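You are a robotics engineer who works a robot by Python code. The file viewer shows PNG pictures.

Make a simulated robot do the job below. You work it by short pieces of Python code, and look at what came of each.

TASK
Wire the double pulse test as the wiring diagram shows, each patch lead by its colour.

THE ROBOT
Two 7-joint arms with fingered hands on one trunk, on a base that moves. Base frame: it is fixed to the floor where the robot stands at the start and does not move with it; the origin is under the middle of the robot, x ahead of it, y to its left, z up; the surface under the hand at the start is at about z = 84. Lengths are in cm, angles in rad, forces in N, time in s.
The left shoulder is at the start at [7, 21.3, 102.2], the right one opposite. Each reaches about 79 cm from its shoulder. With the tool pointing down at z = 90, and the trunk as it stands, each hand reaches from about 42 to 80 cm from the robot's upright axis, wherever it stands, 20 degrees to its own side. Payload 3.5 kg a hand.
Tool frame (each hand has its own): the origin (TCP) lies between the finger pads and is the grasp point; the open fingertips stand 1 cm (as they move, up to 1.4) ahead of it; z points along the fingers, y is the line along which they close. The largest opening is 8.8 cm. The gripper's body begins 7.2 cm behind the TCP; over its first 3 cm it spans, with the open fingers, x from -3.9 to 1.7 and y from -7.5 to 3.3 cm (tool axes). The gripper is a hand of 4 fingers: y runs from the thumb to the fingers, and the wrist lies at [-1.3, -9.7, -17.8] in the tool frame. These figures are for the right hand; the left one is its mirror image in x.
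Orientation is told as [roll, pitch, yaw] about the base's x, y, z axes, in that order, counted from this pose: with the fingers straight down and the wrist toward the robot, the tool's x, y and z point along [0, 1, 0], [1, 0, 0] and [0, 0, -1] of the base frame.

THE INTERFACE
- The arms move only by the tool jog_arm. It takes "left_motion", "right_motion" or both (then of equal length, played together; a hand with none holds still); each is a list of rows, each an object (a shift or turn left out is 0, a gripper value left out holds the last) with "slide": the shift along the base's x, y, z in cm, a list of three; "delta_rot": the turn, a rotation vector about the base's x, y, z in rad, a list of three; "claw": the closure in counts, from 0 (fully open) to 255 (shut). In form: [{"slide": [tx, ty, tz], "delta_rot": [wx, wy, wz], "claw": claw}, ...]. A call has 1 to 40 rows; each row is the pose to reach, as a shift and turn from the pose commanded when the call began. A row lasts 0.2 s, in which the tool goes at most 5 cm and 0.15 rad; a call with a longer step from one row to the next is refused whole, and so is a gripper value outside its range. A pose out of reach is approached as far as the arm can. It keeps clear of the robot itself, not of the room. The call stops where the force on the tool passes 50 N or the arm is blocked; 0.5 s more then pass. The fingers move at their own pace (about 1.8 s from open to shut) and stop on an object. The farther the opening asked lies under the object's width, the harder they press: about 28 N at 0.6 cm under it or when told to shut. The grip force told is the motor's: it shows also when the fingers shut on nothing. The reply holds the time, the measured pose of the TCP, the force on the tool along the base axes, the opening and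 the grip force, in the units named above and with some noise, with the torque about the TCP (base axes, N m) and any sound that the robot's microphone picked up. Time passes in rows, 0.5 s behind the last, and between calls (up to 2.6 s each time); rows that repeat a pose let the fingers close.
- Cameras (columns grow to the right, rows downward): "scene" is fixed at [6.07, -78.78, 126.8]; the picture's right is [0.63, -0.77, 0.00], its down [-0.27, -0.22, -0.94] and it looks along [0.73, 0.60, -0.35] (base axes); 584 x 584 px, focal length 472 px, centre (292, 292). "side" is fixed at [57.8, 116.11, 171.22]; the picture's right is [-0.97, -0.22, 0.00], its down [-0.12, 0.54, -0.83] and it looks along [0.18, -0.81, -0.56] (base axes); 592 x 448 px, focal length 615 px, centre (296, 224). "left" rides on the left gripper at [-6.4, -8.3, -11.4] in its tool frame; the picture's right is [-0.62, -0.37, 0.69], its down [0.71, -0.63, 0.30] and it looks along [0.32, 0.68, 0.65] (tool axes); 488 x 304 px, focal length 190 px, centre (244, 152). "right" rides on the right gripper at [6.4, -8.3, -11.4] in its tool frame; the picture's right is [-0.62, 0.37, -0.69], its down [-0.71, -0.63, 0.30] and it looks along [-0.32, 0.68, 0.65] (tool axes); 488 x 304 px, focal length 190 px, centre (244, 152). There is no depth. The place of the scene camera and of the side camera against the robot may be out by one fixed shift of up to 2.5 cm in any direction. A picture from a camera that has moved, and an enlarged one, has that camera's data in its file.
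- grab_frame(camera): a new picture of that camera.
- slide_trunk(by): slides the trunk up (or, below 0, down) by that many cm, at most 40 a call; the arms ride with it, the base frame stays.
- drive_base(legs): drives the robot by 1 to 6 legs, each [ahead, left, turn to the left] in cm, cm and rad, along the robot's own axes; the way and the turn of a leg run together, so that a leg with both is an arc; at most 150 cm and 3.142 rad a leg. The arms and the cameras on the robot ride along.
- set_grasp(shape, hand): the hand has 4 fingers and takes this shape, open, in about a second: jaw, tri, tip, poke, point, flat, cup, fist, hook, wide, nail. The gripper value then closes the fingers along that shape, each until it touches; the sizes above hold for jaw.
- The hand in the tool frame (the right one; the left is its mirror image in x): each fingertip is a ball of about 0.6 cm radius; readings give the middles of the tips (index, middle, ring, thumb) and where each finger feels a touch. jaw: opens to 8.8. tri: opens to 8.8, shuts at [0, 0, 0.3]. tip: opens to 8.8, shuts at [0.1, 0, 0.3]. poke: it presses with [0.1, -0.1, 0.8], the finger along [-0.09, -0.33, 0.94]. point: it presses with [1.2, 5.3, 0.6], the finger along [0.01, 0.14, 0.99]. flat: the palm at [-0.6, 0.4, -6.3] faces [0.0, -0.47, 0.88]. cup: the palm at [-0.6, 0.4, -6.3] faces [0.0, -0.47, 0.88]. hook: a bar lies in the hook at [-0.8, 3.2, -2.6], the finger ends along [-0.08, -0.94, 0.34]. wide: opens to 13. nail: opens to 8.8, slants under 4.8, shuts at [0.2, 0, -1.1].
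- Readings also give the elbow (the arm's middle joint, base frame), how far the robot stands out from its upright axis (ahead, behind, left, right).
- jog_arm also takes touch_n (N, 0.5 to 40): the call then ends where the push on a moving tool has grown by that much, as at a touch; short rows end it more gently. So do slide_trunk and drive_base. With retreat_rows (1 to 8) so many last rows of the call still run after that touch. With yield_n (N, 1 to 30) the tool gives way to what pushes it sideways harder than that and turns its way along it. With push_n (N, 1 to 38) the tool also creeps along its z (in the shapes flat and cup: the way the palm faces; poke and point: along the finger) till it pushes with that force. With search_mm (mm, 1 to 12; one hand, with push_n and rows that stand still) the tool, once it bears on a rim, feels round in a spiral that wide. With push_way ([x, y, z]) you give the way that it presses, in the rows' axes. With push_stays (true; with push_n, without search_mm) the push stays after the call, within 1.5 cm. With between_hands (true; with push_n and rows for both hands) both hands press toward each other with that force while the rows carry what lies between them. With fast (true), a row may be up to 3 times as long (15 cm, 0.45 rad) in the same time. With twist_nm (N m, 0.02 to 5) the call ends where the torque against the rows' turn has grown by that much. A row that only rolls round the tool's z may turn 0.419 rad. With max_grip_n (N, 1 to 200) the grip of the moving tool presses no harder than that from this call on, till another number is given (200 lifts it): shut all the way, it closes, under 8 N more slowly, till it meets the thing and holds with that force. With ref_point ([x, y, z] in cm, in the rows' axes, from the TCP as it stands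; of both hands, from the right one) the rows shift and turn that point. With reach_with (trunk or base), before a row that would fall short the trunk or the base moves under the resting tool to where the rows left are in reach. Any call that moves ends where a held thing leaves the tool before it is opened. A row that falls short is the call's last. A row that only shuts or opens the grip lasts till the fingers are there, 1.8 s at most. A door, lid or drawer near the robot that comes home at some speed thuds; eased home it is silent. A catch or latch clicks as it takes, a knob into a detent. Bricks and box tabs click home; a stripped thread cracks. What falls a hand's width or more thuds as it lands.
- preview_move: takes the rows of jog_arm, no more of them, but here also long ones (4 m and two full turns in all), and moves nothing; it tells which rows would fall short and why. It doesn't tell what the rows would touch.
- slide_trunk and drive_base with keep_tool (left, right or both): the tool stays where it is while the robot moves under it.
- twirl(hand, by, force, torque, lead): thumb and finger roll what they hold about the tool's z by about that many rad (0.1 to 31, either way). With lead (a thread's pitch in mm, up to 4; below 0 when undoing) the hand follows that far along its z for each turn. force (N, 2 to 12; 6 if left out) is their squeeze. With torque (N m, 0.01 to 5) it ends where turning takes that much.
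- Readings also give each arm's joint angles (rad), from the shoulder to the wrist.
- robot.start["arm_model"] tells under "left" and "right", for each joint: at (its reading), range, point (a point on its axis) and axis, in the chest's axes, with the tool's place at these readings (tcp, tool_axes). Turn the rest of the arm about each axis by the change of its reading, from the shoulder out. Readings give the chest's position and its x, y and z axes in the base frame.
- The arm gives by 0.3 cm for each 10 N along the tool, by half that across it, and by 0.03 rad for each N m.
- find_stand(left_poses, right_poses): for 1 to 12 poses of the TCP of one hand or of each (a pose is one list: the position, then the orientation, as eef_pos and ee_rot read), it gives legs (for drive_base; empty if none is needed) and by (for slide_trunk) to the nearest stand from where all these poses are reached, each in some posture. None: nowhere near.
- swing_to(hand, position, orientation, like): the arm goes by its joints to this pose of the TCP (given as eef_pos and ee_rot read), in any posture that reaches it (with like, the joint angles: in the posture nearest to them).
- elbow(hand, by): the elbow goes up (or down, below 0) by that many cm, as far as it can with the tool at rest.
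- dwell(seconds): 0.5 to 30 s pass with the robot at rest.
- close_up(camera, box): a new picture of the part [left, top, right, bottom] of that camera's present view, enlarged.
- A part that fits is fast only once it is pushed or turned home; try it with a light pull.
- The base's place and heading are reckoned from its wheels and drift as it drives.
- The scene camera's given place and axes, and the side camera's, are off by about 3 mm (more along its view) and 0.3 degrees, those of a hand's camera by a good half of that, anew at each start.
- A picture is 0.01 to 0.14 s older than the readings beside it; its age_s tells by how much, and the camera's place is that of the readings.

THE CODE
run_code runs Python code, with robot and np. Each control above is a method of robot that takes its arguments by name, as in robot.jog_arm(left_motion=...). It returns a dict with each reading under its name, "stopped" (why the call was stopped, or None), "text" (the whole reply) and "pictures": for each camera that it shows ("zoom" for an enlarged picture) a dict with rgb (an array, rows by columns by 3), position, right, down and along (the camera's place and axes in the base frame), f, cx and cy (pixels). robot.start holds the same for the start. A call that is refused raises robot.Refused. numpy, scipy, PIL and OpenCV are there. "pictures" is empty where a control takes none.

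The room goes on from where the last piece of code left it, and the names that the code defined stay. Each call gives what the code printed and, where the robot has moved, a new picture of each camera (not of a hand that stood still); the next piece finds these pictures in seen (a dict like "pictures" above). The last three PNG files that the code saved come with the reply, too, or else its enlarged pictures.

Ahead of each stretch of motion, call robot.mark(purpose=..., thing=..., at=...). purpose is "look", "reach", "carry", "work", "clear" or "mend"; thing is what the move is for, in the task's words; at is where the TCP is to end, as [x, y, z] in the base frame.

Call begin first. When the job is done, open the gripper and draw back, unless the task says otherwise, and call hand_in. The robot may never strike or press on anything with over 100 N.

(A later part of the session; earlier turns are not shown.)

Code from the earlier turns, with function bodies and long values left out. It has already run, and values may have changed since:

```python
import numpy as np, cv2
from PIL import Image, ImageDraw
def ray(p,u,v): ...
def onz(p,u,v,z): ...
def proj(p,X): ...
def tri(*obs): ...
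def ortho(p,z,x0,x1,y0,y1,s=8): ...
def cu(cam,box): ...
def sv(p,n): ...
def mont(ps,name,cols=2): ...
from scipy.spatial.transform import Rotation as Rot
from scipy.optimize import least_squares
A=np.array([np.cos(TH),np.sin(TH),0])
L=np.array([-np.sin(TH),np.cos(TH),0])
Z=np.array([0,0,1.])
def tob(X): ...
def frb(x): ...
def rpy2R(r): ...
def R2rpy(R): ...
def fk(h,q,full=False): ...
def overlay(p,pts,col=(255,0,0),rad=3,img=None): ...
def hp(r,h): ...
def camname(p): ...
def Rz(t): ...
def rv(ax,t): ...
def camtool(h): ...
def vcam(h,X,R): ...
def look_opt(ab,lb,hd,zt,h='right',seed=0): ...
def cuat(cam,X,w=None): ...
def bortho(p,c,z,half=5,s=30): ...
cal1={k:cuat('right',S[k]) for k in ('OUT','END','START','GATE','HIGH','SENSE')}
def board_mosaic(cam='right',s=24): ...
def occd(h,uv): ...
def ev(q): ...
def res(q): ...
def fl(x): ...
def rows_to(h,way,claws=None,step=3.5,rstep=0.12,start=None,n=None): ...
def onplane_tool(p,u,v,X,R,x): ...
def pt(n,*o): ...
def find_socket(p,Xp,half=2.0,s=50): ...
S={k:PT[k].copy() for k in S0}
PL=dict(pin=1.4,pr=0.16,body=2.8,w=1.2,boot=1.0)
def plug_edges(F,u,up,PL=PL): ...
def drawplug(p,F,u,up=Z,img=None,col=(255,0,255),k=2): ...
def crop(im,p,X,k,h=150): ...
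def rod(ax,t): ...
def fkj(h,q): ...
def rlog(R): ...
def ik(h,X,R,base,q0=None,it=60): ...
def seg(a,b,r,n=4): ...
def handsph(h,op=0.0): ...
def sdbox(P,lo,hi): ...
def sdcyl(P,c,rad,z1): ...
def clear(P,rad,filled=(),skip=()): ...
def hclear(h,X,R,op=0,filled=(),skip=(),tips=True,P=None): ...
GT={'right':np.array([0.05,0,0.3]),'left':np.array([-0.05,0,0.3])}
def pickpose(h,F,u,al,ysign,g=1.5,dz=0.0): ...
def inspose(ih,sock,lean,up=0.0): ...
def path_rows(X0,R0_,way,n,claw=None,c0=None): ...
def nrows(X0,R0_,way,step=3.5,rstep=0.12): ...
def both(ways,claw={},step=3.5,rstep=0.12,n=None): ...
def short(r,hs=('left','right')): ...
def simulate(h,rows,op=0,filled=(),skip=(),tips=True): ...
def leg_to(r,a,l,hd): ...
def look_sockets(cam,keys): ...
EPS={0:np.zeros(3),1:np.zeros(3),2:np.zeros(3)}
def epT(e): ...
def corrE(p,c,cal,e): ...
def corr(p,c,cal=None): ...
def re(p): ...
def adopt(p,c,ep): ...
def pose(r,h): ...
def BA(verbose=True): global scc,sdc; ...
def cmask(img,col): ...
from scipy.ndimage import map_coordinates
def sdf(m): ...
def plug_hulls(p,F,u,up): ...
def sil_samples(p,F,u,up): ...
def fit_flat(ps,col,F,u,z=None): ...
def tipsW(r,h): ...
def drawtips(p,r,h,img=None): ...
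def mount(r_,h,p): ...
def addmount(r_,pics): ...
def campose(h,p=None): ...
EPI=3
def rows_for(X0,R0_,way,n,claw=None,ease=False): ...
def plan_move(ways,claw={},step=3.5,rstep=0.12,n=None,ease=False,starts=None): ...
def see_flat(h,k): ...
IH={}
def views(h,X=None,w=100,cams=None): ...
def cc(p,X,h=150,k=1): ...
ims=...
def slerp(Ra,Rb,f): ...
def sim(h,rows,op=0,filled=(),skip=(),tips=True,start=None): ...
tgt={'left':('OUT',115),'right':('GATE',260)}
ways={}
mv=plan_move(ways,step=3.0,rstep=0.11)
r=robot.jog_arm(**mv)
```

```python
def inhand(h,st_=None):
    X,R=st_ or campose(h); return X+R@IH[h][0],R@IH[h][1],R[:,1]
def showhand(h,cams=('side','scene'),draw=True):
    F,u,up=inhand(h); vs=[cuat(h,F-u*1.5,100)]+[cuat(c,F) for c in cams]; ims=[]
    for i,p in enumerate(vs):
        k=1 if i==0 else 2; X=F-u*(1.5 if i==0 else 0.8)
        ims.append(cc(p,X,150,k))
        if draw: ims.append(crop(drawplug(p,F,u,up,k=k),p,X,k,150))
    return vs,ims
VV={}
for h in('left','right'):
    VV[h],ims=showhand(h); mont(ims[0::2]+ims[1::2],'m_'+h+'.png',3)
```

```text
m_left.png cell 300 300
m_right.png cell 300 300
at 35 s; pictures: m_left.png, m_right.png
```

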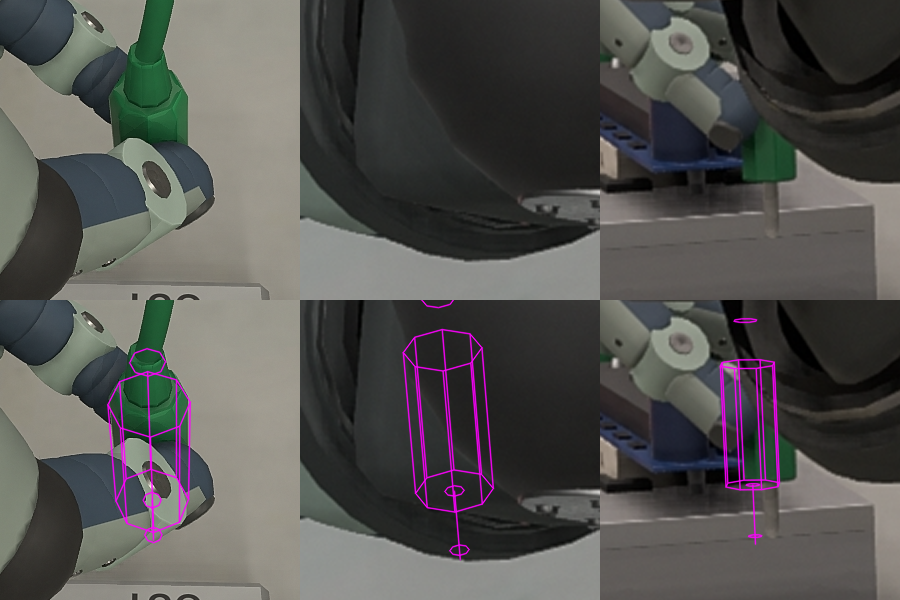

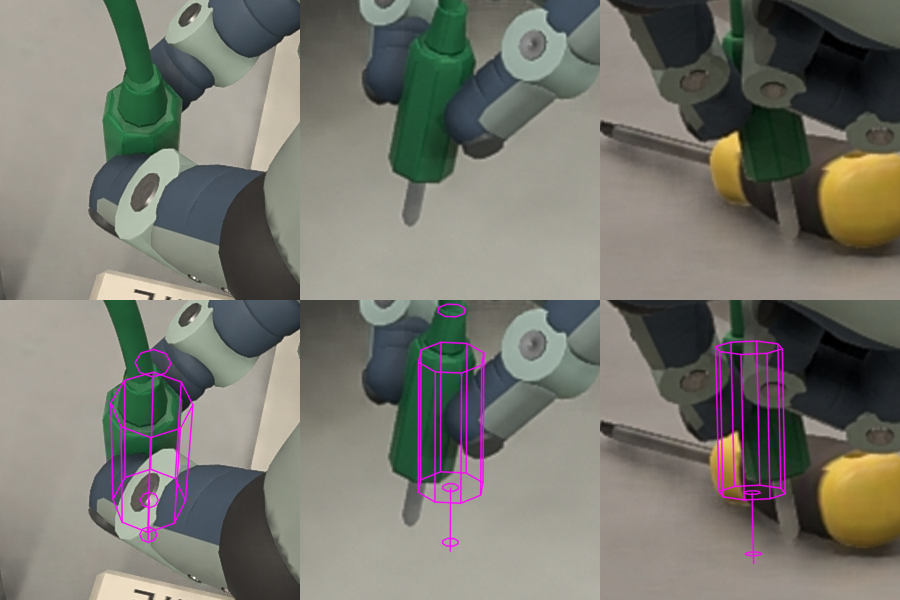

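```python
def polysd(V,Q):
    V=cv2.convexHull(V.astype(np.float32),returnPoints=False)[:,0],V
    V=V[1][V[0]]; E=np.roll(V,-1,0)-V; N=np.stack([E[:,1],-E[:,0]],1); N/=np.linalg.norm(N,axis=1)[:,None]+1e-9
    if ((V.mean(0)-V[0])@N[0])>0: N=-N
    return (Q@N.T-(V*N).sum(1)).max(1)
def bpoints(p,col,F,u):
    m=cmask(p['rgb'],col); cs,_=cv2.findContours(m,cv2.RETR_EXTERNAL,cv2.CHAIN_APPROX_NONE)
    if not cs: return np.zeros((0,2))
    Q=np.vstack([c[:,0] for c in cs if len(c)>12] or [np.zeros((0,2))]).astype(float)+0.5; H,W=m.shape
    Q=Q[(Q[:,0]>2)&(Q[:,0]<W-2)&(Q[:,1]>2)&(Q[:,1]<H-2)]; return Q
def fit_held(vs,col,F,u,up,own=0,tips={},sig=0.15,pos_sig=0.6,verbose=True):
    e1=up-u*(up@u); e1/=np.linalg.norm(e1); e2=np.cross(u,e1); G=F-u*1.7
    sc_=[p['f']/((G-p['position'])@p['along']) for p in vs]; Qs=[bpoints(p,col,F,u) for p in vs]
    def mk(x):
        uu=u+e1*x[3]+e2*x[4]; uu/=np.linalg.norm(uu); return G+x[:3]+uu*1.7,uu,e1*np.cos(x[5])+e2*np.sin(x[5])
    x=np.zeros(6+2*len(vs))
    def dist(x,i,Q):
        b,bo=plug_hulls(vs[i],*mk(x)); Q=Q-x[6+2*i:8+2*i]*sc_[i]
        return np.minimum(polysd(proj(vs[i],b),Q),polysd(proj(vs[i],bo),Q))/sc_[i]+0.5/sc_[i]
    for gate,fs in((0.9,0.25),(0.45,0.1),(0.25,0.04),(0.15,0.025)):
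        sel=[]
        for i,(p,Q) in enumerate(zip(vs,Qs)):
            if len(Q)==0: sel.append(Q); continue
            Fx,ux,_=mk(x); a,b=proj(p,Fx-ux*3.55)+x[6+2*i:8+2*i]*sc_[i],proj(p,Fx)+x[6+2*i:8+2*i]*sc_[i]
            Q=Q[(np.abs(dist(x,i,Q))<gate)&((Q-a)@(b-a)>0)]; sel.append(Q[::max(1,len(Q)//120)])
        def res(x):
            o=[x[:3]/pos_sig,x[3:5]/0.25,[x[5]/0.15]]
            for i,Q in enumerate(sel):
                o.append(x[6+2*i:8+2*i]/(0.01 if i==own else sig))
                if len(Q):
                    d=dist(x,i,Q)/fs; o.append(0.5*np.where(d>0,np.sqrt(2*(np.sqrt(1+d*d)-1)+1e-9),-np.sqrt(1-np.exp(-d*d)+1e-9)))
                if i in tips: Fx,ux,_=mk(x); o.append((proj(vs[i],Fx+ux*1.4)-tips[i])/sc_[i]/0.025+x[6+2*i:8+2*i]/0.025)
            return np.concatenate(o)
        x=least_squares(res,x,x_scale=0.1,max_nfev=60).x
    Fx,ux,upx=mk(x); ims=[]; vo=[]
    for i,p in enumerate(vs):
        q=dict(p); q['cx']=p['cx']+x[6+2*i]*sc_[i]; q['cy']=p['cy']+x[7+2*i]*sc_[i]; k=1 if sc_[i]>45 else 2; vo.append(q)
        ims.append(crop(drawplug(q,Fx,ux,upx,k=k),q,Fx-ux*1.0,k,150))
    if verbose: print('  F',tob(Fx),'u',tob(ux),'roll',np.degrees(x[5]).round(),'n',[len(s) for s in sel],'off',x[6:])
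    return Fx,ux,upx,ims,vo
allims=[]; HF={}
for h in('left','right'):
    vs=[VV[h][0],VV[h][2]] if h=='left' else VV[h]
    F,u,up,ims,_=fit_held(vs,'g',*inhand(h),sig=0.25); allims+=ims; X,R=campose(h); HF[h]=(R.T@(F-X),R.T@u); print(h,HF[h],IH[h])
mont(allims,'m1.png',5)
```

```text
F [ 76.48  62.16 102.97] u [ 0.06  0.01 -1.  ] roll 2.0 n [134, 64] off [ 0.    0.   -0.01 -0.3 ]
left (array([1.15, 0.37, 1.73]), array([0.68, 0.06, 0.73])) (array([ 1.13, -0.  ,  1.52]), array([0.69, 0.  , 0.72]))
  F [ 76.15  35.06 103.22] u [ 0.15  0.02 -0.99] roll 8.0 n [143, 152, 129] off [-0.    0.   -0.27 -0.29  0.34 -0.24]
right (array([-0.93,  0.18,  1.53]), array([-0.66,  0.15,  0.74])) (array([-1.13,  0.  ,  1.52]), array([-0.69,  0.  ,  0.72]))
m1.png cell 300 300
at 35 s; pictures: m1.png
```

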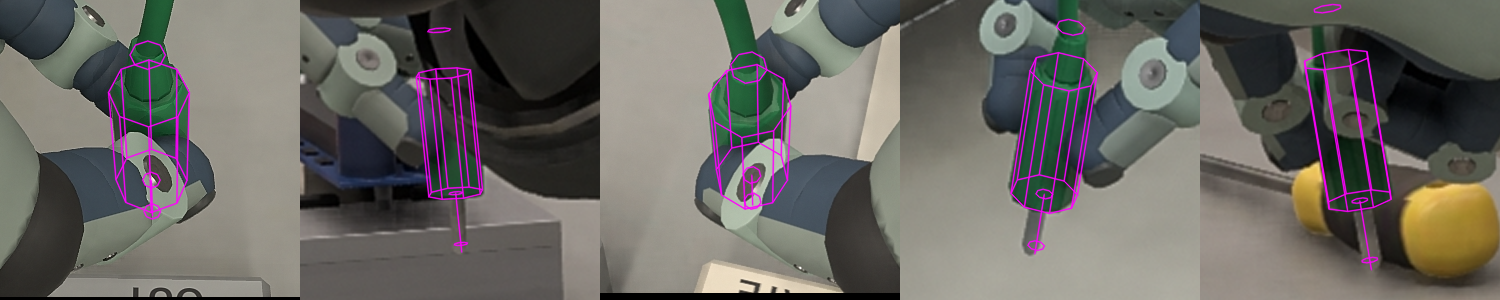

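```python
IH.update(HF); ways={}
for h in('left','right'):
    lk=look_sockets(h,[tgt[h][0]]); Xs=lk[tgt[h][0]][1]
    X1,R1=inspose(IH[h],Xs,tgt[h][1],up=2.4); ways[h]=[(X1+Z*3,R1),(X1,R1)]
mv=plan_move(ways,step=2.0,rstep=0.08,ease=1)
print(len(mv['left_motion']),[min(sim(h,mv[h+'_motion'])) for h in ways]); print(robot.preview_move(**mv)['text'].split('\n')[0])
robot.mark(purpose='carry',thing='green patch lead',at=fl(ways['right'][-1][0]))
r=robot.jog_arm(**mv); short(r)
OTH={'left':'right','right':'left'}
def allviews(h):
    F,u,up=inhand(h); return [cuat(h,F-u*1.0,100),cuat(OTH[h],F),cuat('side',F),cuat('scene',F)]
ims=[]
for h in('left','right'):
    VV[h]=allviews(h); F,u,up=inhand(h)
    for p in VV[h]:
        k=1 if p['f']/((F-p['position'])@p['along'])>45 else 2; ims.append(cc(p,F+u*0.3,150,k))
mont(ims,'m1.png',4)
```

```text
left OUT 0.72 [-0.14  0.12  0.  ]
right GATE 0.74 [-0.3   0.02  0.  ]
7 [(3.6879328868122814, 'box'), (3.276769246785652, 'box')]
every row is in reach
t 38.0 stopped: None
  left [78.89 62.01 93.49] F [-0.02  0.89 -0.5 ] w 0.93 grip 12.2 q [ 2.14  0.76  0.74  1.18  0.39 -0.28 -0.08] tips [-0.14, 1.04, 0.23] [-0.17, -0.91, 0.12]
  right [78.91 34.39 93.27] F [-0.05  0.09  0.2 ] w 0.78 grip 12.5 q [ 2.09 -0.01  0.74  1.01  0.39 -0.27  0.48] tips [0.33, 0.94, 0.33] [0.28, -1.01, 0.26]
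  > left_touch: [[-0.26, 0.68, 0.33], -, -, [-0.25, -0.41, 0.19]]
  > right_touch: [[0.27, 0.61, 0.22], -, -, [0.21, -0.66, 0.19]]
  > left joints allow a turn about the tool's z of: [1.222, -0.873]
  > right joints allow a turn about the tool's z of: [0.524, -1.396]
m1.png cell 300 300
at 38 s; pictures: scene, right, left, side, m1.png
```

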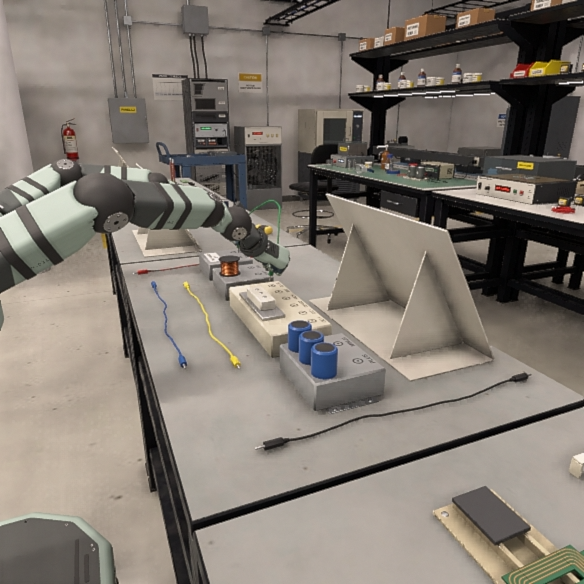

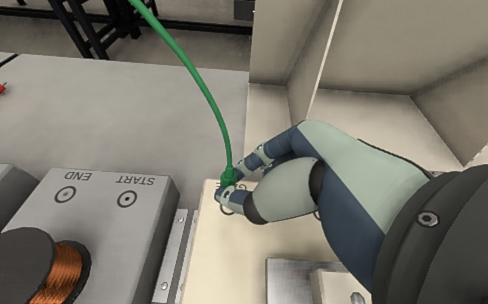

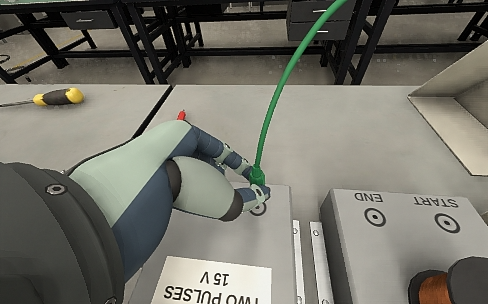

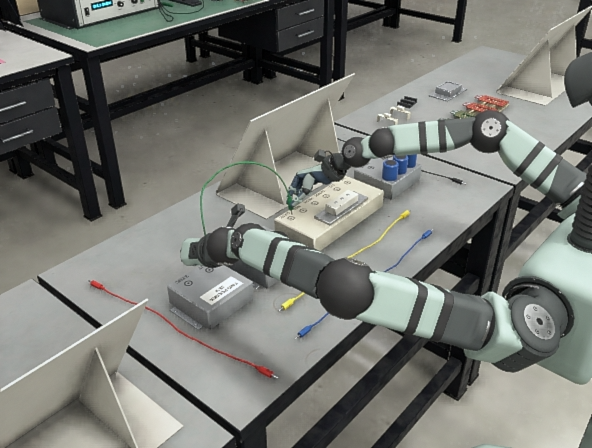

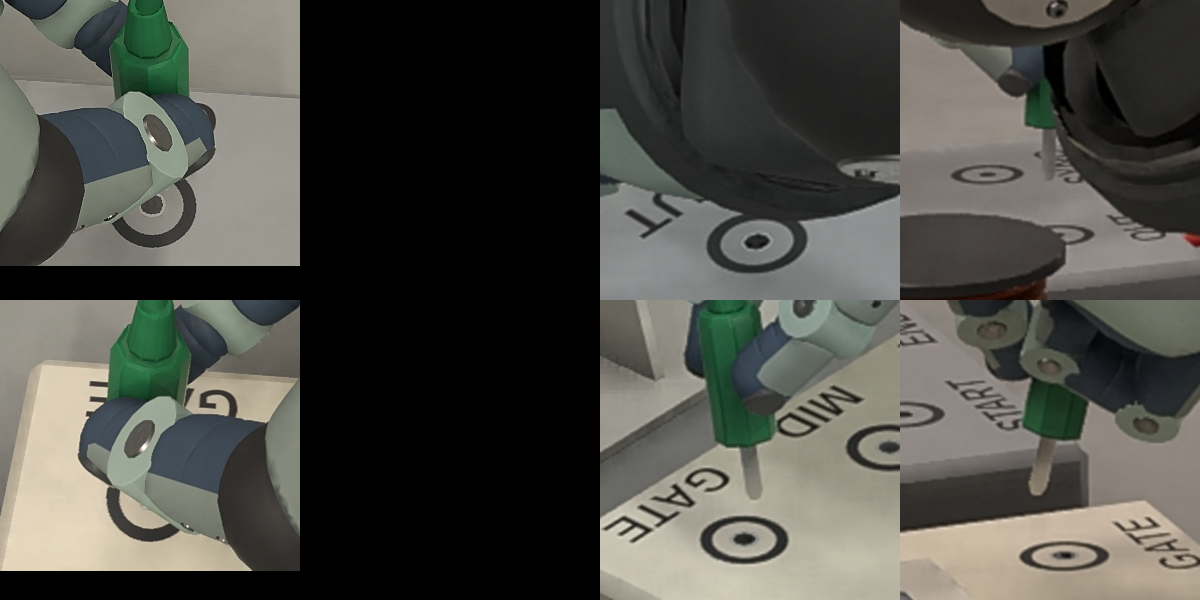

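```python
for i in range(2):
    r=robot.dwell(seconds=0.5); short(r)
ims=[]
for h in('left','right'):
    F,u,up=inhand(h); VV[h]=[cuat(h,F-u*1.0,100),cuat('side',F),cuat('scene',F)]
    for p in VV[h]:
        k=1 if p['f']/((F-p['position'])@p['along'])>45 else 2; ims.append(cc(p,F+u*0.3,150,k))
mont(ims,'m1.png',3)
```

```text
t 38.6 stopped: None
  left [78.9  62.03 93.48] F [-0.53 -0.28  0.  ] w 0.93 grip 12.7 q [ 2.14  0.76  0.74  1.18  0.39 -0.28 -0.08] tips [-0.14, 1.04, 0.23] [-0.17, -0.91, 0.12]
  right [78.93 34.41 93.27] F [-0.36  0.26 -0.9 ] w 0.78 grip 12.4 q [ 2.09 -0.01  0.74  1.01  0.39 -0.27  0.48] tips [0.33, 0.94, 0.33] [0.28, -1.01, 0.26]
  > left_mean force: [0.25, 0.07, -0.38]
  > left_touch: [[-0.17, 0.68, 0.34], -, -, [-0.17, -0.53, 0.19]]
  > right_mean force: [-0.16, 0.16, -0.32]
  > right_touch: [[0.34, 0.55, 0.32], -, -, [0.36, -0.71, 0.25]]
t 39.1 stopped: None
  left [78.9  62.03 93.48] F [-0.54  0.17 -0.6 ] w 0.93 grip 12.8 q [ 2.14  0.76  0.74  1.18  0.39 -0.28 -0.08] tips [-0.14, 1.04, 0.23] [-0.17, -0.91, 0.12]
  right [78.93 34.41 93.27] F [ 0.86 -0.34 -1.  ] w 0.89 grip 12.3 q [ 2.09 -0.01  0.74  1.01  0.39 -0.27  0.48] tips [0.04, 0.74, 0.28] [0.08, -1.12, 0.21]
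  > left_mean force: [0.07, -0.01, 0.06]
  > left_touch: [[-0.21, 0.71, 0.29], -, -, [-0.3, -0.5, 0.16]]
  > right_mean force: [-0.12, -0.07, -0.4]
  > right_touch: [[0.05, 0.52, 0.38], -, -, [0.08, -0.67, 0.25]]
m1.png cell 300 300
at 39 s; pictures: scene, side, m1.png
```

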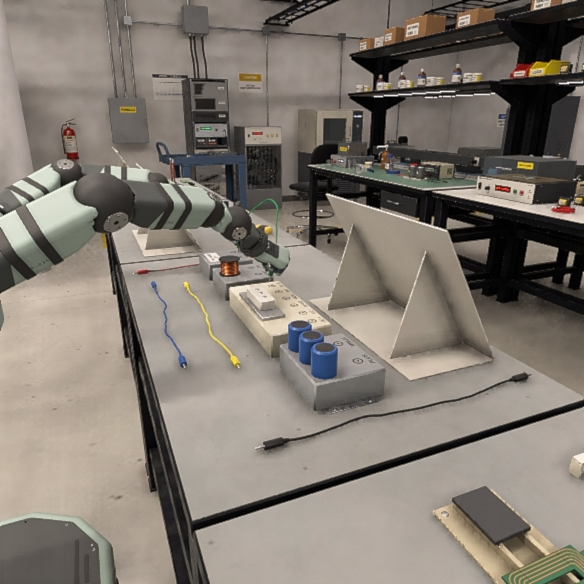

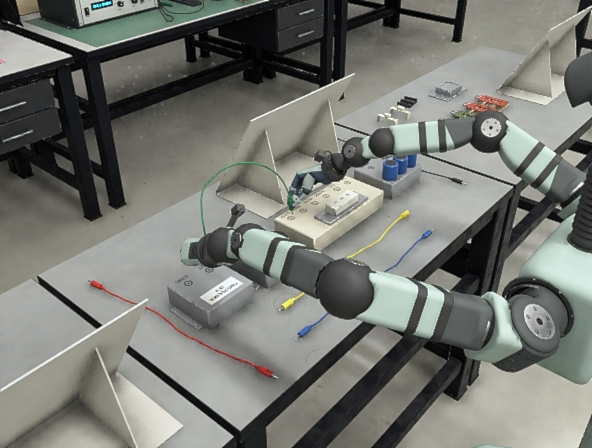

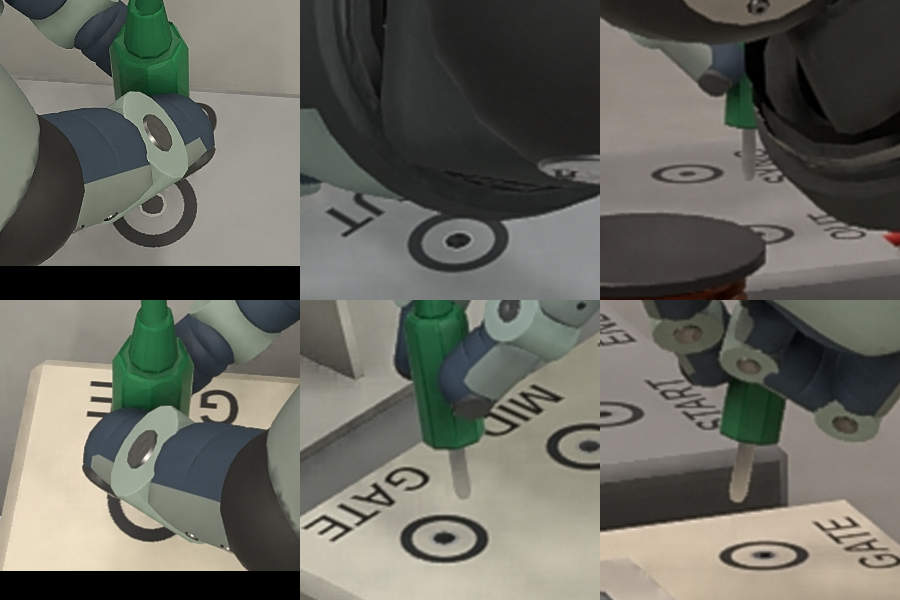

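```python
def plugpix(h,col='g'):
    p=cu(h,[190,140,290,202] if h=='right' else [198,140,298,202]); m=cmask(p['rgb'],col); m[:110]=0; ys,xs=np.nonzero(m); return round(xs.mean(),1),round(ys.mean(),1),p['age_s']
print([plugpix('right') for i in range(5)]); print([plugpix('left') for i in range(3)])
for i in range(3):
    r=robot.dwell(seconds=0.5); print(r['time_s'],r['right_fingertips'][0],r['right_fingertips'][3],r['right_grip_force'],plugpix('right'),'|',r['left_fingertips'][0],r['left_fingertips'][3],plugpix('left'))
Image.fromarray(np.zeros((8,8,3),np.uint8)).save('n.png')
```

```text
[(np.float64(190.2), np.float64(184.7), 0.097), (np.float64(190.1), np.float64(184.6), 0.097), (np.float64(190.1), np.float64(184.6), 0.097), (np.float64(190.1), np.float64(184.6), 0.097), (np.float64(190.1), np.float64(184.6), 0.097)]
[(np.float64(288.2), np.float64(172.7), 0.112), (np.float64(288.2), np.float64(172.7), 0.112), (np.float64(288.2), np.float64(172.6), 0.112)]
39.8 [0.04, 0.74, 0.28] [0.08, -1.12, 0.21] 12.3 (np.float64(190.0), np.float64(184.9), 0.105) | [-0.14, 1.04, 0.23] [-0.17, -0.91, 0.12] (np.float64(288.2), np.float64(172.7), 0.097)
40.3 [0.04, 0.74, 0.28] [0.08, -1.12, 0.21] 13.0 (np.float64(189.9), np.float64(184.9), 0.099) | [-0.14, 1.04, 0.23] [-0.17, -0.91, 0.12] (np.float64(288.2), np.float64(172.6), 0.114)
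40.8 [0.34, 0.93, 0.33] [-0.1, -1.02, 0.19] 12.9 (np.float64(185.2), np.float64(185.6), 0.117) | [-0.14, 1.04, 0.23] [-0.17, -0.91, 0.12] (np.float64(288.3), np.float64(172.6), 0.109)
at 41 s; pictures: scene, side, n.png
```

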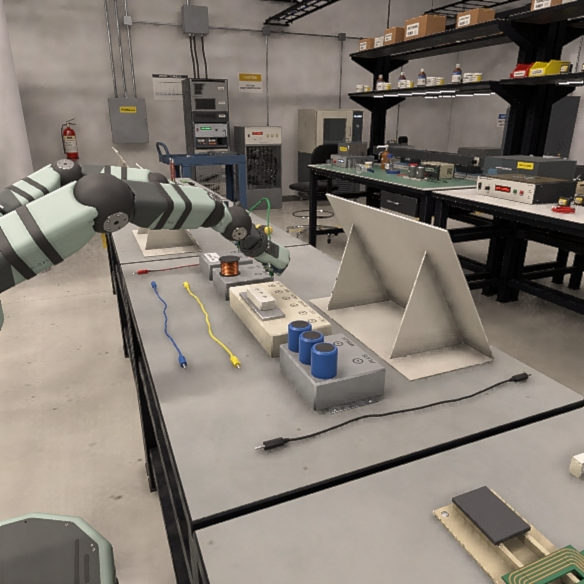

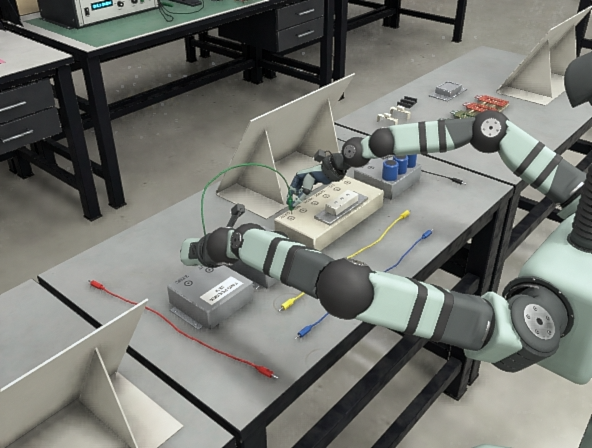

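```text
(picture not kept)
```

```python
def reg(p,key,verbose=True):
    X,mx,im=find_socket(p,S[key],half=1.8); d=proj(p,X)-proj(p,S[key]); q=dict(p)
    if verbose: print('  ',p['cam'],key,'match',round(mx,2),'off',tob(X-S[key])[:2])
    if mx>0.33: q['cx']=p['cx']+d[0]; q['cy']=p['cy']+d[1]
    return q,mx
def measure(h,col,key,cams=('side','scene'),regfixed=True,tips={},sig=0.05):
    F,u,up=inhand(h); vs=[reg(cuat(h,F-u*0.3,110),key)[0]]
    for c in cams:
        p=cuat(c,F); q,mx=reg(p,key); vs.append(q if (mx>0.55 and regfixed) else p)
    F,u,up,ims,vo=fit_held(vs,col,F,u,up,own=-1,tips=tips,sig=sig)
    ims=[]
    for q in vo:
        k=1 if q['f']/((F-q['position'])@q['along'])>45 else 2; im=drawplug(q,F,u,up,k=k)
        for X in(S[key],): cv2.drawMarker(im,tuple(np.round(proj(q,X)*k).astype(int).tolist()),(0,255,255),cv2.MARKER_CROSS,10)
        ims.append(crop(im,q,F+u*0.3,k,150))
    print(h,'tip-socket',tob(F+u*1.4-S[key]),'tilt',np.degrees(tob(u)[:2]))
    return F,u,ims,vs
MF={}; allims=[]
for h,cams in(('left',('scene',)),('right',('side','scene'))):
    F,u,ims,vs=measure(h,'g',tgt[h][0],cams); MF[h]=(F,u); allims+=ims
mont(allims,'m1.png',5)
```

```text
left OUT match 0.49 off [-0.08  0.01]
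   scene OUT match 0.41 off [-0.11  0.04]
  F [78.84 61.5  91.91] u [-0.17 -0.24 -0.95] roll 6.0 n [203, 19] off [ 0.01 -0.01 -0.01 -0.  ]
left tip-socket [-0.48 -0.85  1.51] tilt [-10.02 -13.92]
   right GATE match 0.38 off [-0.19  0.  ]
   side GATE match 0.76 off [ 0.02 -0.  ]
   scene GATE match 0.76 off [0.   0.03]
  F [78.77 35.21 91.82] u [-0.16  0.03 -0.99] roll -11.0 n [156, 153, 44] off [ 0.01  0.09 -0.05 -0.03  0.02 -0.04]
right tip-socket [-0.37  0.3   1.38] tilt [-9.04  1.81]
m1.png cell 300 300
at 44 s; pictures: m1.png
```

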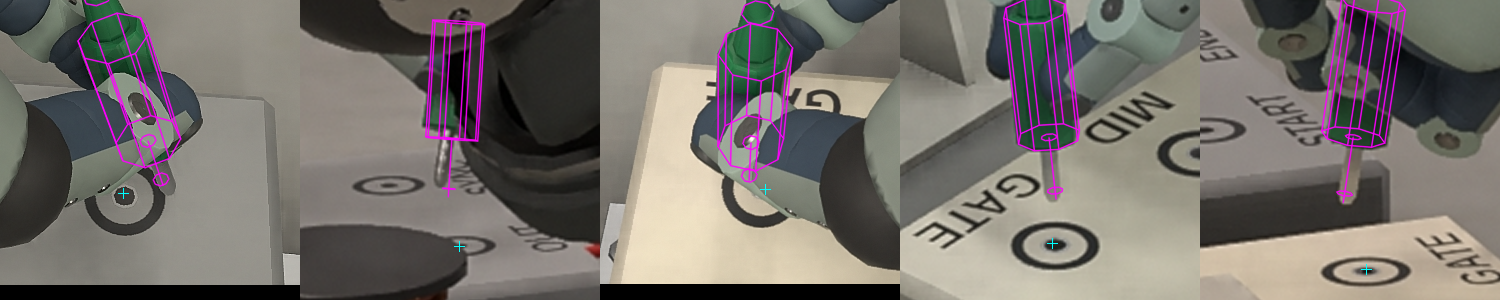

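```python
ims=[]
for h in('left','right'):
    F,u,up=inhand(h); VV[h]=[cuat(h,F-u*1.0,90),cuat('side',F),cuat('scene',F)]
    for p in VV[h]:
        k=1 if p['f']/((F-p['position'])@p['along'])>45 else 2; ims.append(cc(p,F-u*0.5,150,k))
mont(ims,'m1.png',3)
mont([cu('side',[170,130,340,260]),cu('scene',[210,180,330,300])],'m2.png')
```

```text
m1.png cell 300 300
m2.png cell 592 584
at 45 s; pictures: m1.png, m2.png
```

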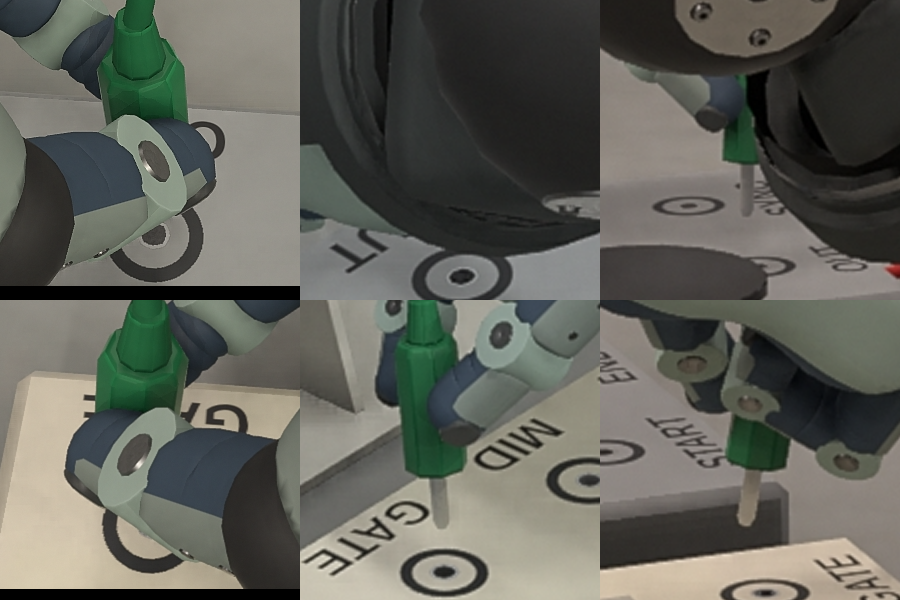

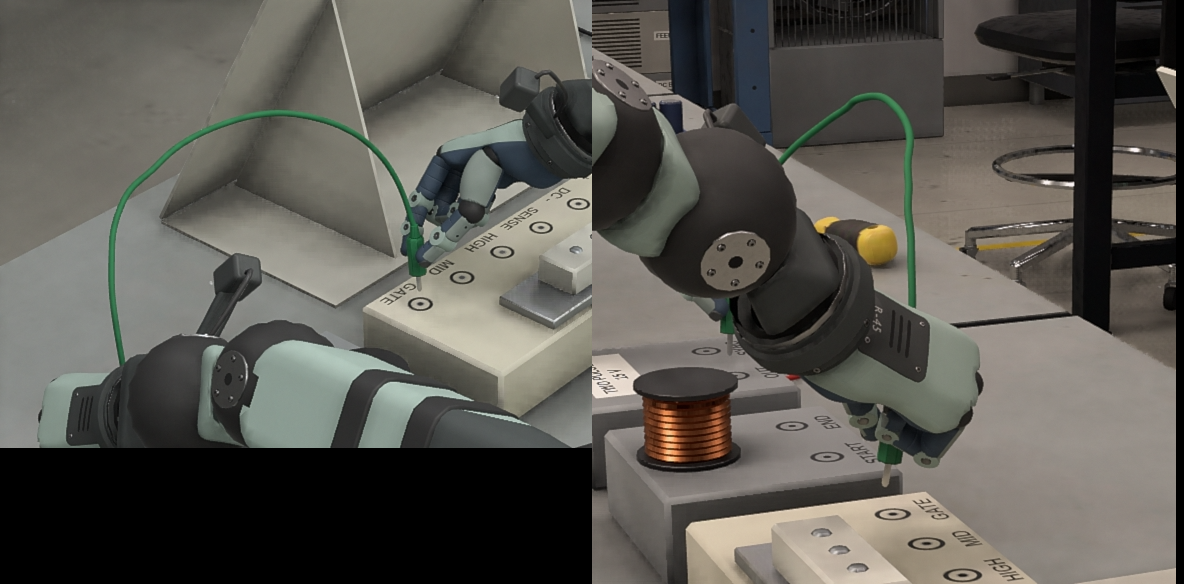

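```python
def setIH(h,F,u):
    X,R=campose(h); IH[h]=(R.T@(F-X),R.T@u)
def upright(h,F,u,key,gap):
    """pose that stands the plug upright with its pin's tip gap over the socket"""
    X,R=campose(h); ax=np.cross(u,-Z); dR=np.eye(3) if np.linalg.norm(ax)<1e-5 else rv(ax,np.arcsin(np.linalg.norm(ax)))
    T=F+u*1.4; return S[key]+Z*gap+dR@(X-T),dR@R
allims=[]; ok=True; ways={}
for h,cams in(('left',('scene',)),('right',('side','scene'))):
    F,u,ims,vs=measure(h,'g',tgt[h][0],cams); MF[h]=(F,u); allims+=ims
    ok&=abs(u[2])>np.cos(np.radians(11 if h=='right' else 7)); ways[h]=[upright(h,F,u,tgt[h][0],0.4)]
mont(allims,'m1.png',5)
if ok:
    for h in MF: setIH(h,*MF[h])
    mv=plan_move(ways,step=0.5,rstep=0.05)
    robot.mark(purpose='carry',thing='green patch lead',at=fl(ways['right'][-1][0]))
    r=robot.jog_arm(**mv); short(r); allims=[]
    for h,cams in(('left',('scene',)),('right',('side','scene'))):
        F,u,ims,vs=measure(h,'g',tgt[h][0],cams); MF[h]=(F,u); allims+=ims
    mont(allims,'m2.png',5)
```

```text
left OUT match 0.38 off [-0.08  0.03]
   scene OUT match 0.4 off [-0.11  0.06]
  F [78.93 61.95 91.24] u [-0.12 -0.07 -0.99] roll 12.0 n [164, 23] off [ 0.01 -0.01 -0.01 -0.  ]
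left tip-socket [-0.31 -0.17  0.79] tilt [-6.8 -4.1]
   right GATE match 0.38 off [-0.19  0.  ]
   side GATE match 0.76 off [ 0.02 -0.  ]
   scene GATE match 0.75 off [0.   0.03]
  F [78.77 35.23 91.83] u [-0.16  0.04 -0.99] roll -12.0 n [157, 156, 44] off [ 0.    0.09 -0.05 -0.04  0.02 -0.03]
right tip-socket [-0.38  0.34  1.38] tilt [-9.19  2.36]
m1.png cell 300 300
at 45 s; pictures: m1.png
```

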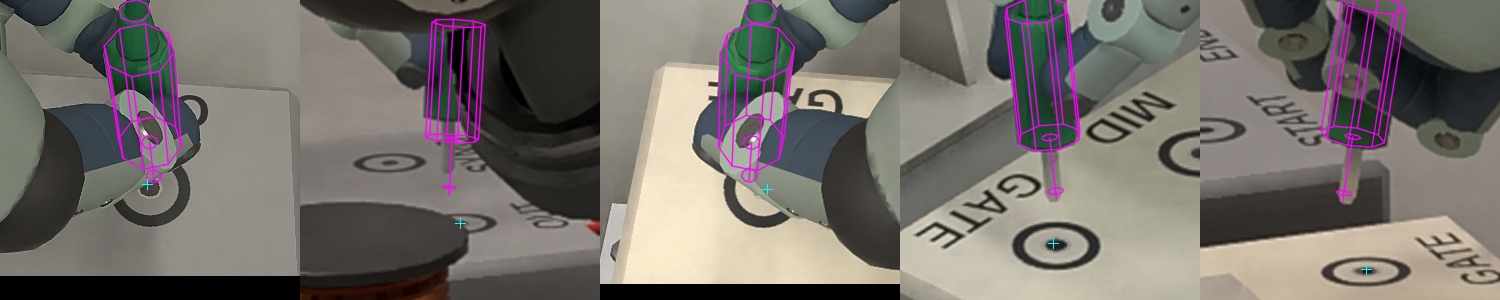

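```python
PL['pin']=1.45; PINL=1.45
def fit_held2(h,vs,col,F,u,tips={},sig=0.05,XR=None):
    Xh,Rh=XR or campose(h); up=Rh[:,1]
    e1=up-u*(up@u); e1/=np.linalg.norm(e1); e2=np.cross(u,e1); G=F-u*1.7; Gp=Xh+Rh@GT[h]
    sc_=[p['f']/((G-p['position'])@p['along']) for p in vs]; Qs=[bpoints(p,col,F,u) for p in vs]; n=len(vs)
    def mk(x):
        uu=u+e1*x[3]+e2*x[4]; uu/=np.linalg.norm(uu); return G+x[:3]+uu*1.7,uu,e1*np.cos(x[5])+e2*np.sin(x[5])
    x=np.zeros(6+2*n); sh=vs[0].get('shift',np.zeros(3))
    def dist(x,i,Q):
        b,bo=plug_hulls(vs[i],*mk(x)); Q=Q-x[6+2*i:8+2*i]*sc_[i]
        return np.minimum(polysd(proj(vs[i],b),Q),polysd(proj(vs[i],bo),Q))/sc_[i]+0.5/sc_[i]
    for gate,fs in((0.9,0.25),(0.45,0.1),(0.25,0.04),(0.15,0.025)):
        sel=[]
        for i,(p,Q) in enumerate(zip(vs,Qs)):
            if len(Q)==0: sel.append(Q); continue
            Fx,ux,_=mk(x); a,b=proj(p,Fx-ux*3.55)+x[6+2*i:8+2*i]*sc_[i],proj(p,Fx)+x[6+2*i:8+2*i]*sc_[i]
            Q=Q[(np.abs(dist(x,i,Q))<gate)&((Q-a)@(b-a)>0)]; sel.append(Q[::max(1,len(Q)//120)])
        def res(x):
            Fx,ux,_=mk(x); d=Fx-ux*1.7-(Gp+sh)
            o=[[d@e1/0.09,d@e2/0.25,d@u/0.35],x[3:5]/0.25,[x[5]/0.1]]
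            for i,Q in enumerate(sel):
                o.append(x[6+2*i:8+2*i]/(sig*(1.5 if i==0 else 1)))
                if len(Q):
                    d=dist(x,i,Q)/fs; o.append(0.35*np.where(d>0,np.sqrt(2*(np.sqrt(1+d*d)-1)+1e-9),-np.sqrt(1-np.exp(-d*d)+1e-9)))
                if i in tips: o.append(((proj(vs[i],Fx+ux*PINL)-tips[i])/sc_[i]+x[6+2*i:8+2*i])/0.02)
            return np.concatenate(o)
        x=least_squares(res,x,x_scale=0.1,max_nfev=60).x
    vo=[dict(p,cx=p['cx']+x[6+2*i]*sc_[i],cy=p['cy']+x[7+2*i]*sc_[i]) for i,p in enumerate(vs)]
    return mk(x)+(vo,x[6:])
LAST={}
def grabviews(h,key,cams,F=None):
    F0,u,up=inhand(h); F=F0 if F is None else F
    p=cuat(h,F-u*0.3,110); X,mx,_=find_socket(p,S[key],half=1.8); sh=(S[key]-X) if (mx>0.33 and np.linalg.norm(S[key]-X)<0.6) else np.zeros(3)
    print(' ',h,key,'match',round(mx,2),'cam shift',tob(sh)[:2]); vs=[dict(p,position=p['position']+sh,shift=sh)]
    for c in cams: vs.append(cuat(c,F))
    LAST[h]=dict(vs=vs,key=key,F=F0+sh,u=u,XR=campose(h,p),cen=F+u*0.2)
def refit(h,col,tips={},sig=0.04):
    D=LAST[h]; vs=D['vs']; key=D['key']; ks=[1 if p['f']/((D['cen']-p['position'])@p['along'])>45 else 2 for p in vs]
    org=[(proj(p,D['cen'])*k).astype(int)-150 for p,k in zip(vs,ks)]
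    tp={i:(org[i]+np.array(t))/ks[i] for i,t in tips.items()}
    F,u,up,vo,off=fit_held2(h,vs,col,D['F'],D['u'],tp,sig,D['XR']); raw=[];ims=[]
    for p,q,k in zip(vs,vo,ks):
        im=drawplug(q,F,u,up,k=k); cv2.drawMarker(im,tuple(np.round(proj(q,S[key])*k).astype(int).tolist()),(0,255,255),cv2.MARKER_CROSS,10)
        ims.append(crop(im,p,D['cen'],k,150)); raw.append(cc(p,D['cen'],150,k))
    Xh,Rh=D['XR']; sh=vs[0]['shift']
    print(h,'tip-socket',tob(F+u*PINL-S[key]),'tilt',np.degrees(tob(u)[:2]),'off',off,'in hand',Rh.T@(F-sh-Xh),Rh.T@u)
    MF[h]=(F,u); D['IH']=(Rh.T@(F-sh-Xh),Rh.T@u); return raw,ims
def upright(h,key,gap):
    F,u=MF[h]; X,R=LAST[h]['XR']; sh=LAST[h]['vs'][0]['shift']; ax=np.cross(u,-Z); dR=np.eye(3) if np.linalg.norm(ax)<1e-5 else rv(ax,np.arcsin(np.linalg.norm(ax)))
    T=F+u*PINL-sh; return S[key]-sh+Z*gap+dR@(X-T),dR@R
CAMS={'left':('scene',),'right':('side','scene')}
raw=[];ims=[]
for h in CAMS:
    grabviews(h,tgt[h][0],CAMS[h]); a,b=refit(h,'g'); raw+=a; ims+=b
mont(raw+ims,'m1.png',5)
```

```text
left OUT match 0.38 cam shift [ 0.08 -0.03]
left tip-socket [0.01 0.01 1.33] tilt [ 5.59 -0.59] off [-0.02 -0.01  0.01 -0.  ] in hand [0.98 0.29 1.4 ] [0.63 0.14 0.76]
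  right GATE match 0.38 cam shift [ 0.19 -0.  ]
right tip-socket [-0.22  0.18  1.33] tilt [-7.2  -0.39] off [ 0.01 -0.02 -0.    0.01  0.02 -0.01] in hand [-0.68  0.11  1.47] [-0.7   0.03  0.72]
m1.png cell 300 300
at 45 s; pictures: m1.png
```

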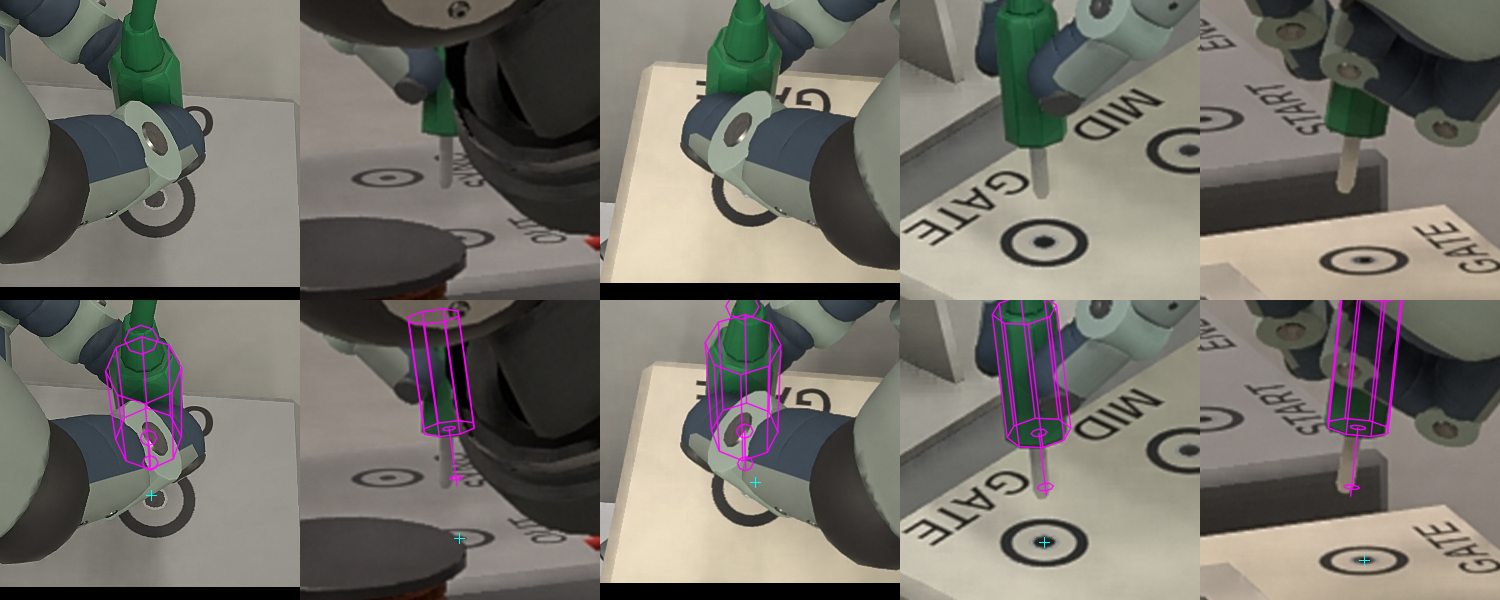

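```python
def find_socket(p,Xp,half=2.0,s=50):
    c=tob(Xp); im=bortho(p,c,Xp[2],half+0.4,s); g=cv2.GaussianBlur(cv2.cvtColor(im,cv2.COLOR_RGB2GRAY).astype(np.float32),(0,0),1); c0=(half+0.4)*s
    th=np.arange(72)*np.pi/36; D=np.stack([np.cos(th),np.sin(th)],1)
    def samp(C,rr): Q=C[...,None,:]+D*rr*s; return map_coordinates(g,[Q[...,1],Q[...,0]],order=1,mode='nearest')
    o=np.arange(-0.7,0.701,0.04)*s; C=np.stack(np.meshgrid(c0+o,c0+o),-1)
    a,b,d=samp(C,0.56),samp(C,1.08),samp(C,0.82); good=(d<0.72*np.minimum(a,b))&(np.abs(a-b)<0.18*np.maximum(a,b))
    sc=cv2.GaussianBlur(good.mean(-1).astype(np.float32),(0,0),1); i,j=np.unravel_index(sc.argmax(),sc.shape); C=C[i,j].copy(); frac=0
    rs=np.arange(0.52,1.121,0.01)
    for it in range(4):
        Pr=np.stack([samp(C,x) for x in rs],1); a,b,d=Pr[:,:3].mean(1),Pr[:,-3:].mean(1),Pr.min(1)
        ok=(d<0.72*np.minimum(a,b))&(np.abs(a-b)<0.15*np.maximum(a,b)); frac=ok.mean()
        if ok.sum()<8: frac=0; break
        w=np.maximum(0,((np.minimum(a,b)*0.6+d*0.4)[:,None]-Pr)); rr=(w*rs).sum(1)/(w.sum(1)+1e-6)
        f=least_squares(lambda x:(D[ok]@x-(rr[ok]-0.81)),[0,0],loss='cauchy',f_scale=0.015).x; C=C+f*s
    X=frb([c[0]+half+0.4-C[1]/s,c[1]+half+0.4-C[0]/s,Xp[2]]); im=im.copy(); cv2.circle(im,tuple(np.round(C).astype(int).tolist()),int(0.81*s),(255,0,0),1)
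    return X,(0.3+0.5*frac if frac else 0),im
for k in('START','GATE'): print(k,tob(find_socket(cal1[k],S[k])[0]-S[k]),find_socket(cal1[k],S[k])[1])
raw=[];ims=[]
for h,tp in(('left',{1:(146,189)}),('right',{1:(142,198),2:(146,194)})):
    grabviews(h,tgt[h][0],CAMS[h]); a,b=refit(h,'g',tp); raw+=a; ims+=b
mont(ims,'m1.png',5)
```

```text
START [0.13 0.11 0.  ] 0.8
GATE [0.16 0.12 0.  ] 0.8
  left OUT match 0.56 cam shift [ 0.1  -0.01]
left tip-socket [-0.3  -0.11  1.3 ] tilt [-0.08 -3.12] off [-0.02 -0.01  0.    0.  ] in hand [1.01 0.09 1.41] [0.65 0.03 0.76]
  right GATE match 0.46 cam shift [ 0.21 -0.03]
right tip-socket [-0.26  0.3   1.33] tilt [-7.25  2.11] off [ 0.03  0.08 -0.04 -0.01  0.01 -0.02] in hand [-0.65  0.03  1.52] [-0.67  0.01  0.74]
m1.png cell 300 300
at 45 s; pictures: m1.png
```

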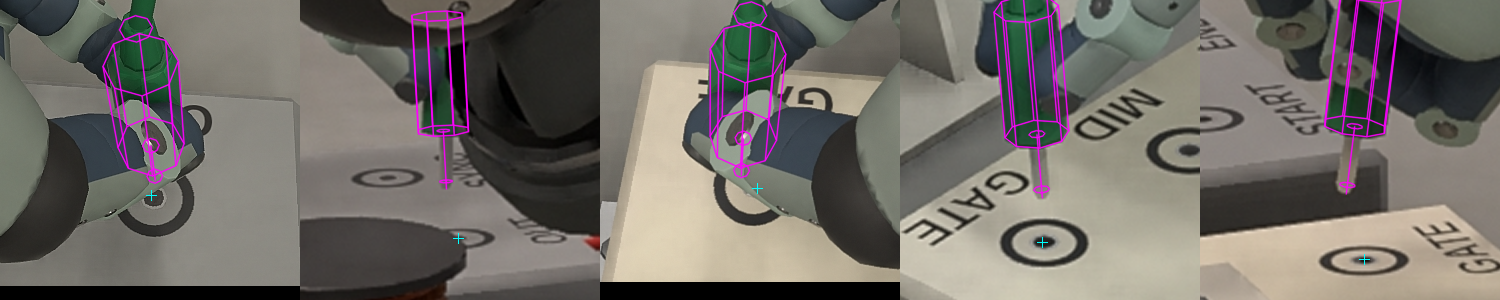

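```python
ims=[]
for h in CAMS:
    p=LAST[h]['vs'][0]; X,mx,im=find_socket(p,S[tgt[h][0]]); print(tob(X-S[tgt[h][0]]),mx); ims.append(im)
    q=p['rgb'].copy(); cv2.drawMarker(q,tuple(np.round(proj(p,X)).astype(int).tolist()),(0,255,255),cv2.MARKER_CROSS,10); ims.append(crop(q,p,X,1,120))
X,mx,im=find_socket(cal1['GATE'],S['GATE']); ims.append(im)
mont(ims,'m1.png',5)
```

```text
[-0.  0.  0.] 0.5569444444444445
[-0. -0.  0.] 0.4597222222222222
m1.png cell 240 240
at 45 s; pictures: m1.png
```

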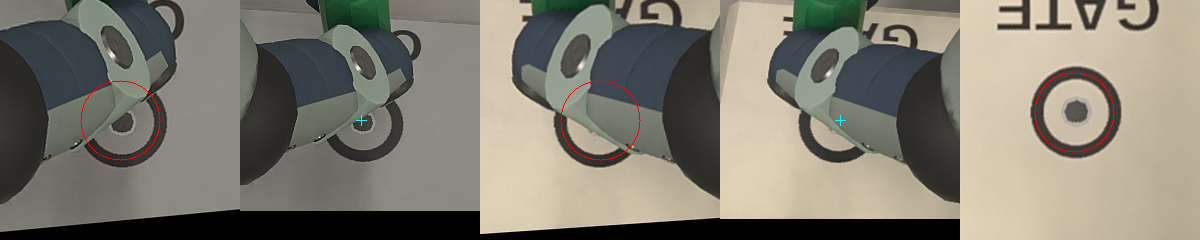

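```python
ways={h:[upright(h,tgt[h][0],0.35)] for h in CAMS}
for h in CAMS: IH[h]=LAST[h]['IH']
mv=plan_move(ways,step=0.5,rstep=0.05)
robot.mark(purpose='carry',thing='green patch lead',at=fl(ways['right'][-1][0]))
r=robot.jog_arm(**mv); short(r)
```

```text
t 46.3 stopped: None
  left [79.45 61.9  92.47] F [ 1.7  -0.01 -0.2 ] w 0.87 grip 12.7 q [ 2.12  0.74  0.77  1.17  0.42 -0.24 -0.12] tips [-0.09, 0.98, 0.24] [-0.05, -0.9, 0.29]
  right [78.72 34.14 92.4 ] F [-0.8  -0.42 -0.4 ] w 0.83 grip 12.6 q [ 2.11  0.02  0.72  1.17  0.36 -0.06  0.47] tips [0.26, 0.92, 0.31] [0.64, -1.03, 0.21]
  > left_touch: [[-0.12, 0.74, 0.26], -, -, [-0.06, -0.49, 0.17]]
  > right_touch: [[0.29, 0.62, 0.27], -, -, [0.53, -0.54, 0.2]]
  > left joints allow a turn about the tool's z of: [1.222, -0.873]
  > right joints allow a turn about the tool's z of: [0.698, -1.396]
at 46 s; pictures: scene, right, left, side
```

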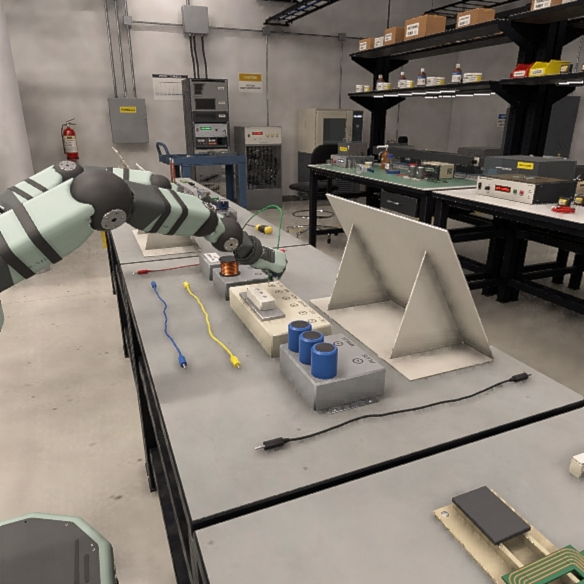

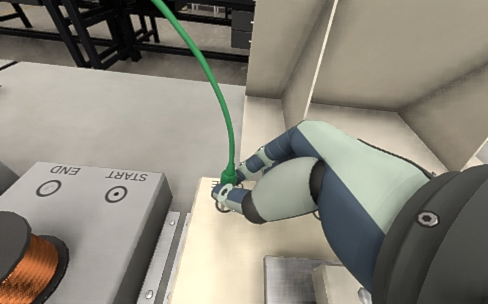

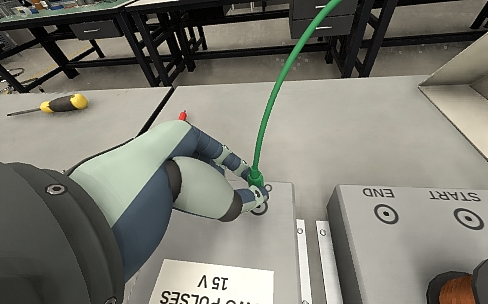

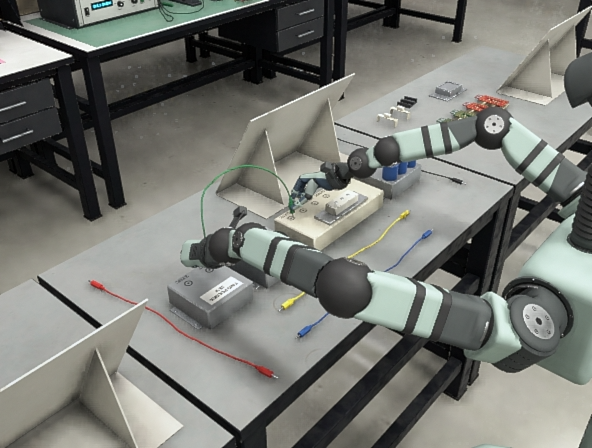

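```python
raw=[];ims=[]
for h in CAMS:
    grabviews(h,tgt[h][0],CAMS[h]); a,b=refit(h,'g'); raw+=a; ims+=b
mont(raw+ims,'m1.png',5)
```

```text
left OUT match 0.47 cam shift [ 0.02 -0.04]
left tip-socket [-0.27  0.05  0.26] tilt [-4.7   1.39] off [-0.01 -0.01  0.    0.  ] in hand [ 1.19 -0.02  1.43] [ 0.69 -0.03  0.72]
  right GATE match 0.45 cam shift [ 0.25 -0.16]
right tip-socket [-0.49 -0.52  0.13] tilt [-5.74 -3.67] off [ 0.04  0.11 -0.04 -0.02 -0.   -0.02] in hand [-1.07 -0.1   1.36] [-0.73 -0.05  0.68]
m1.png cell 300 300
at 48 s; pictures: m1.png
```

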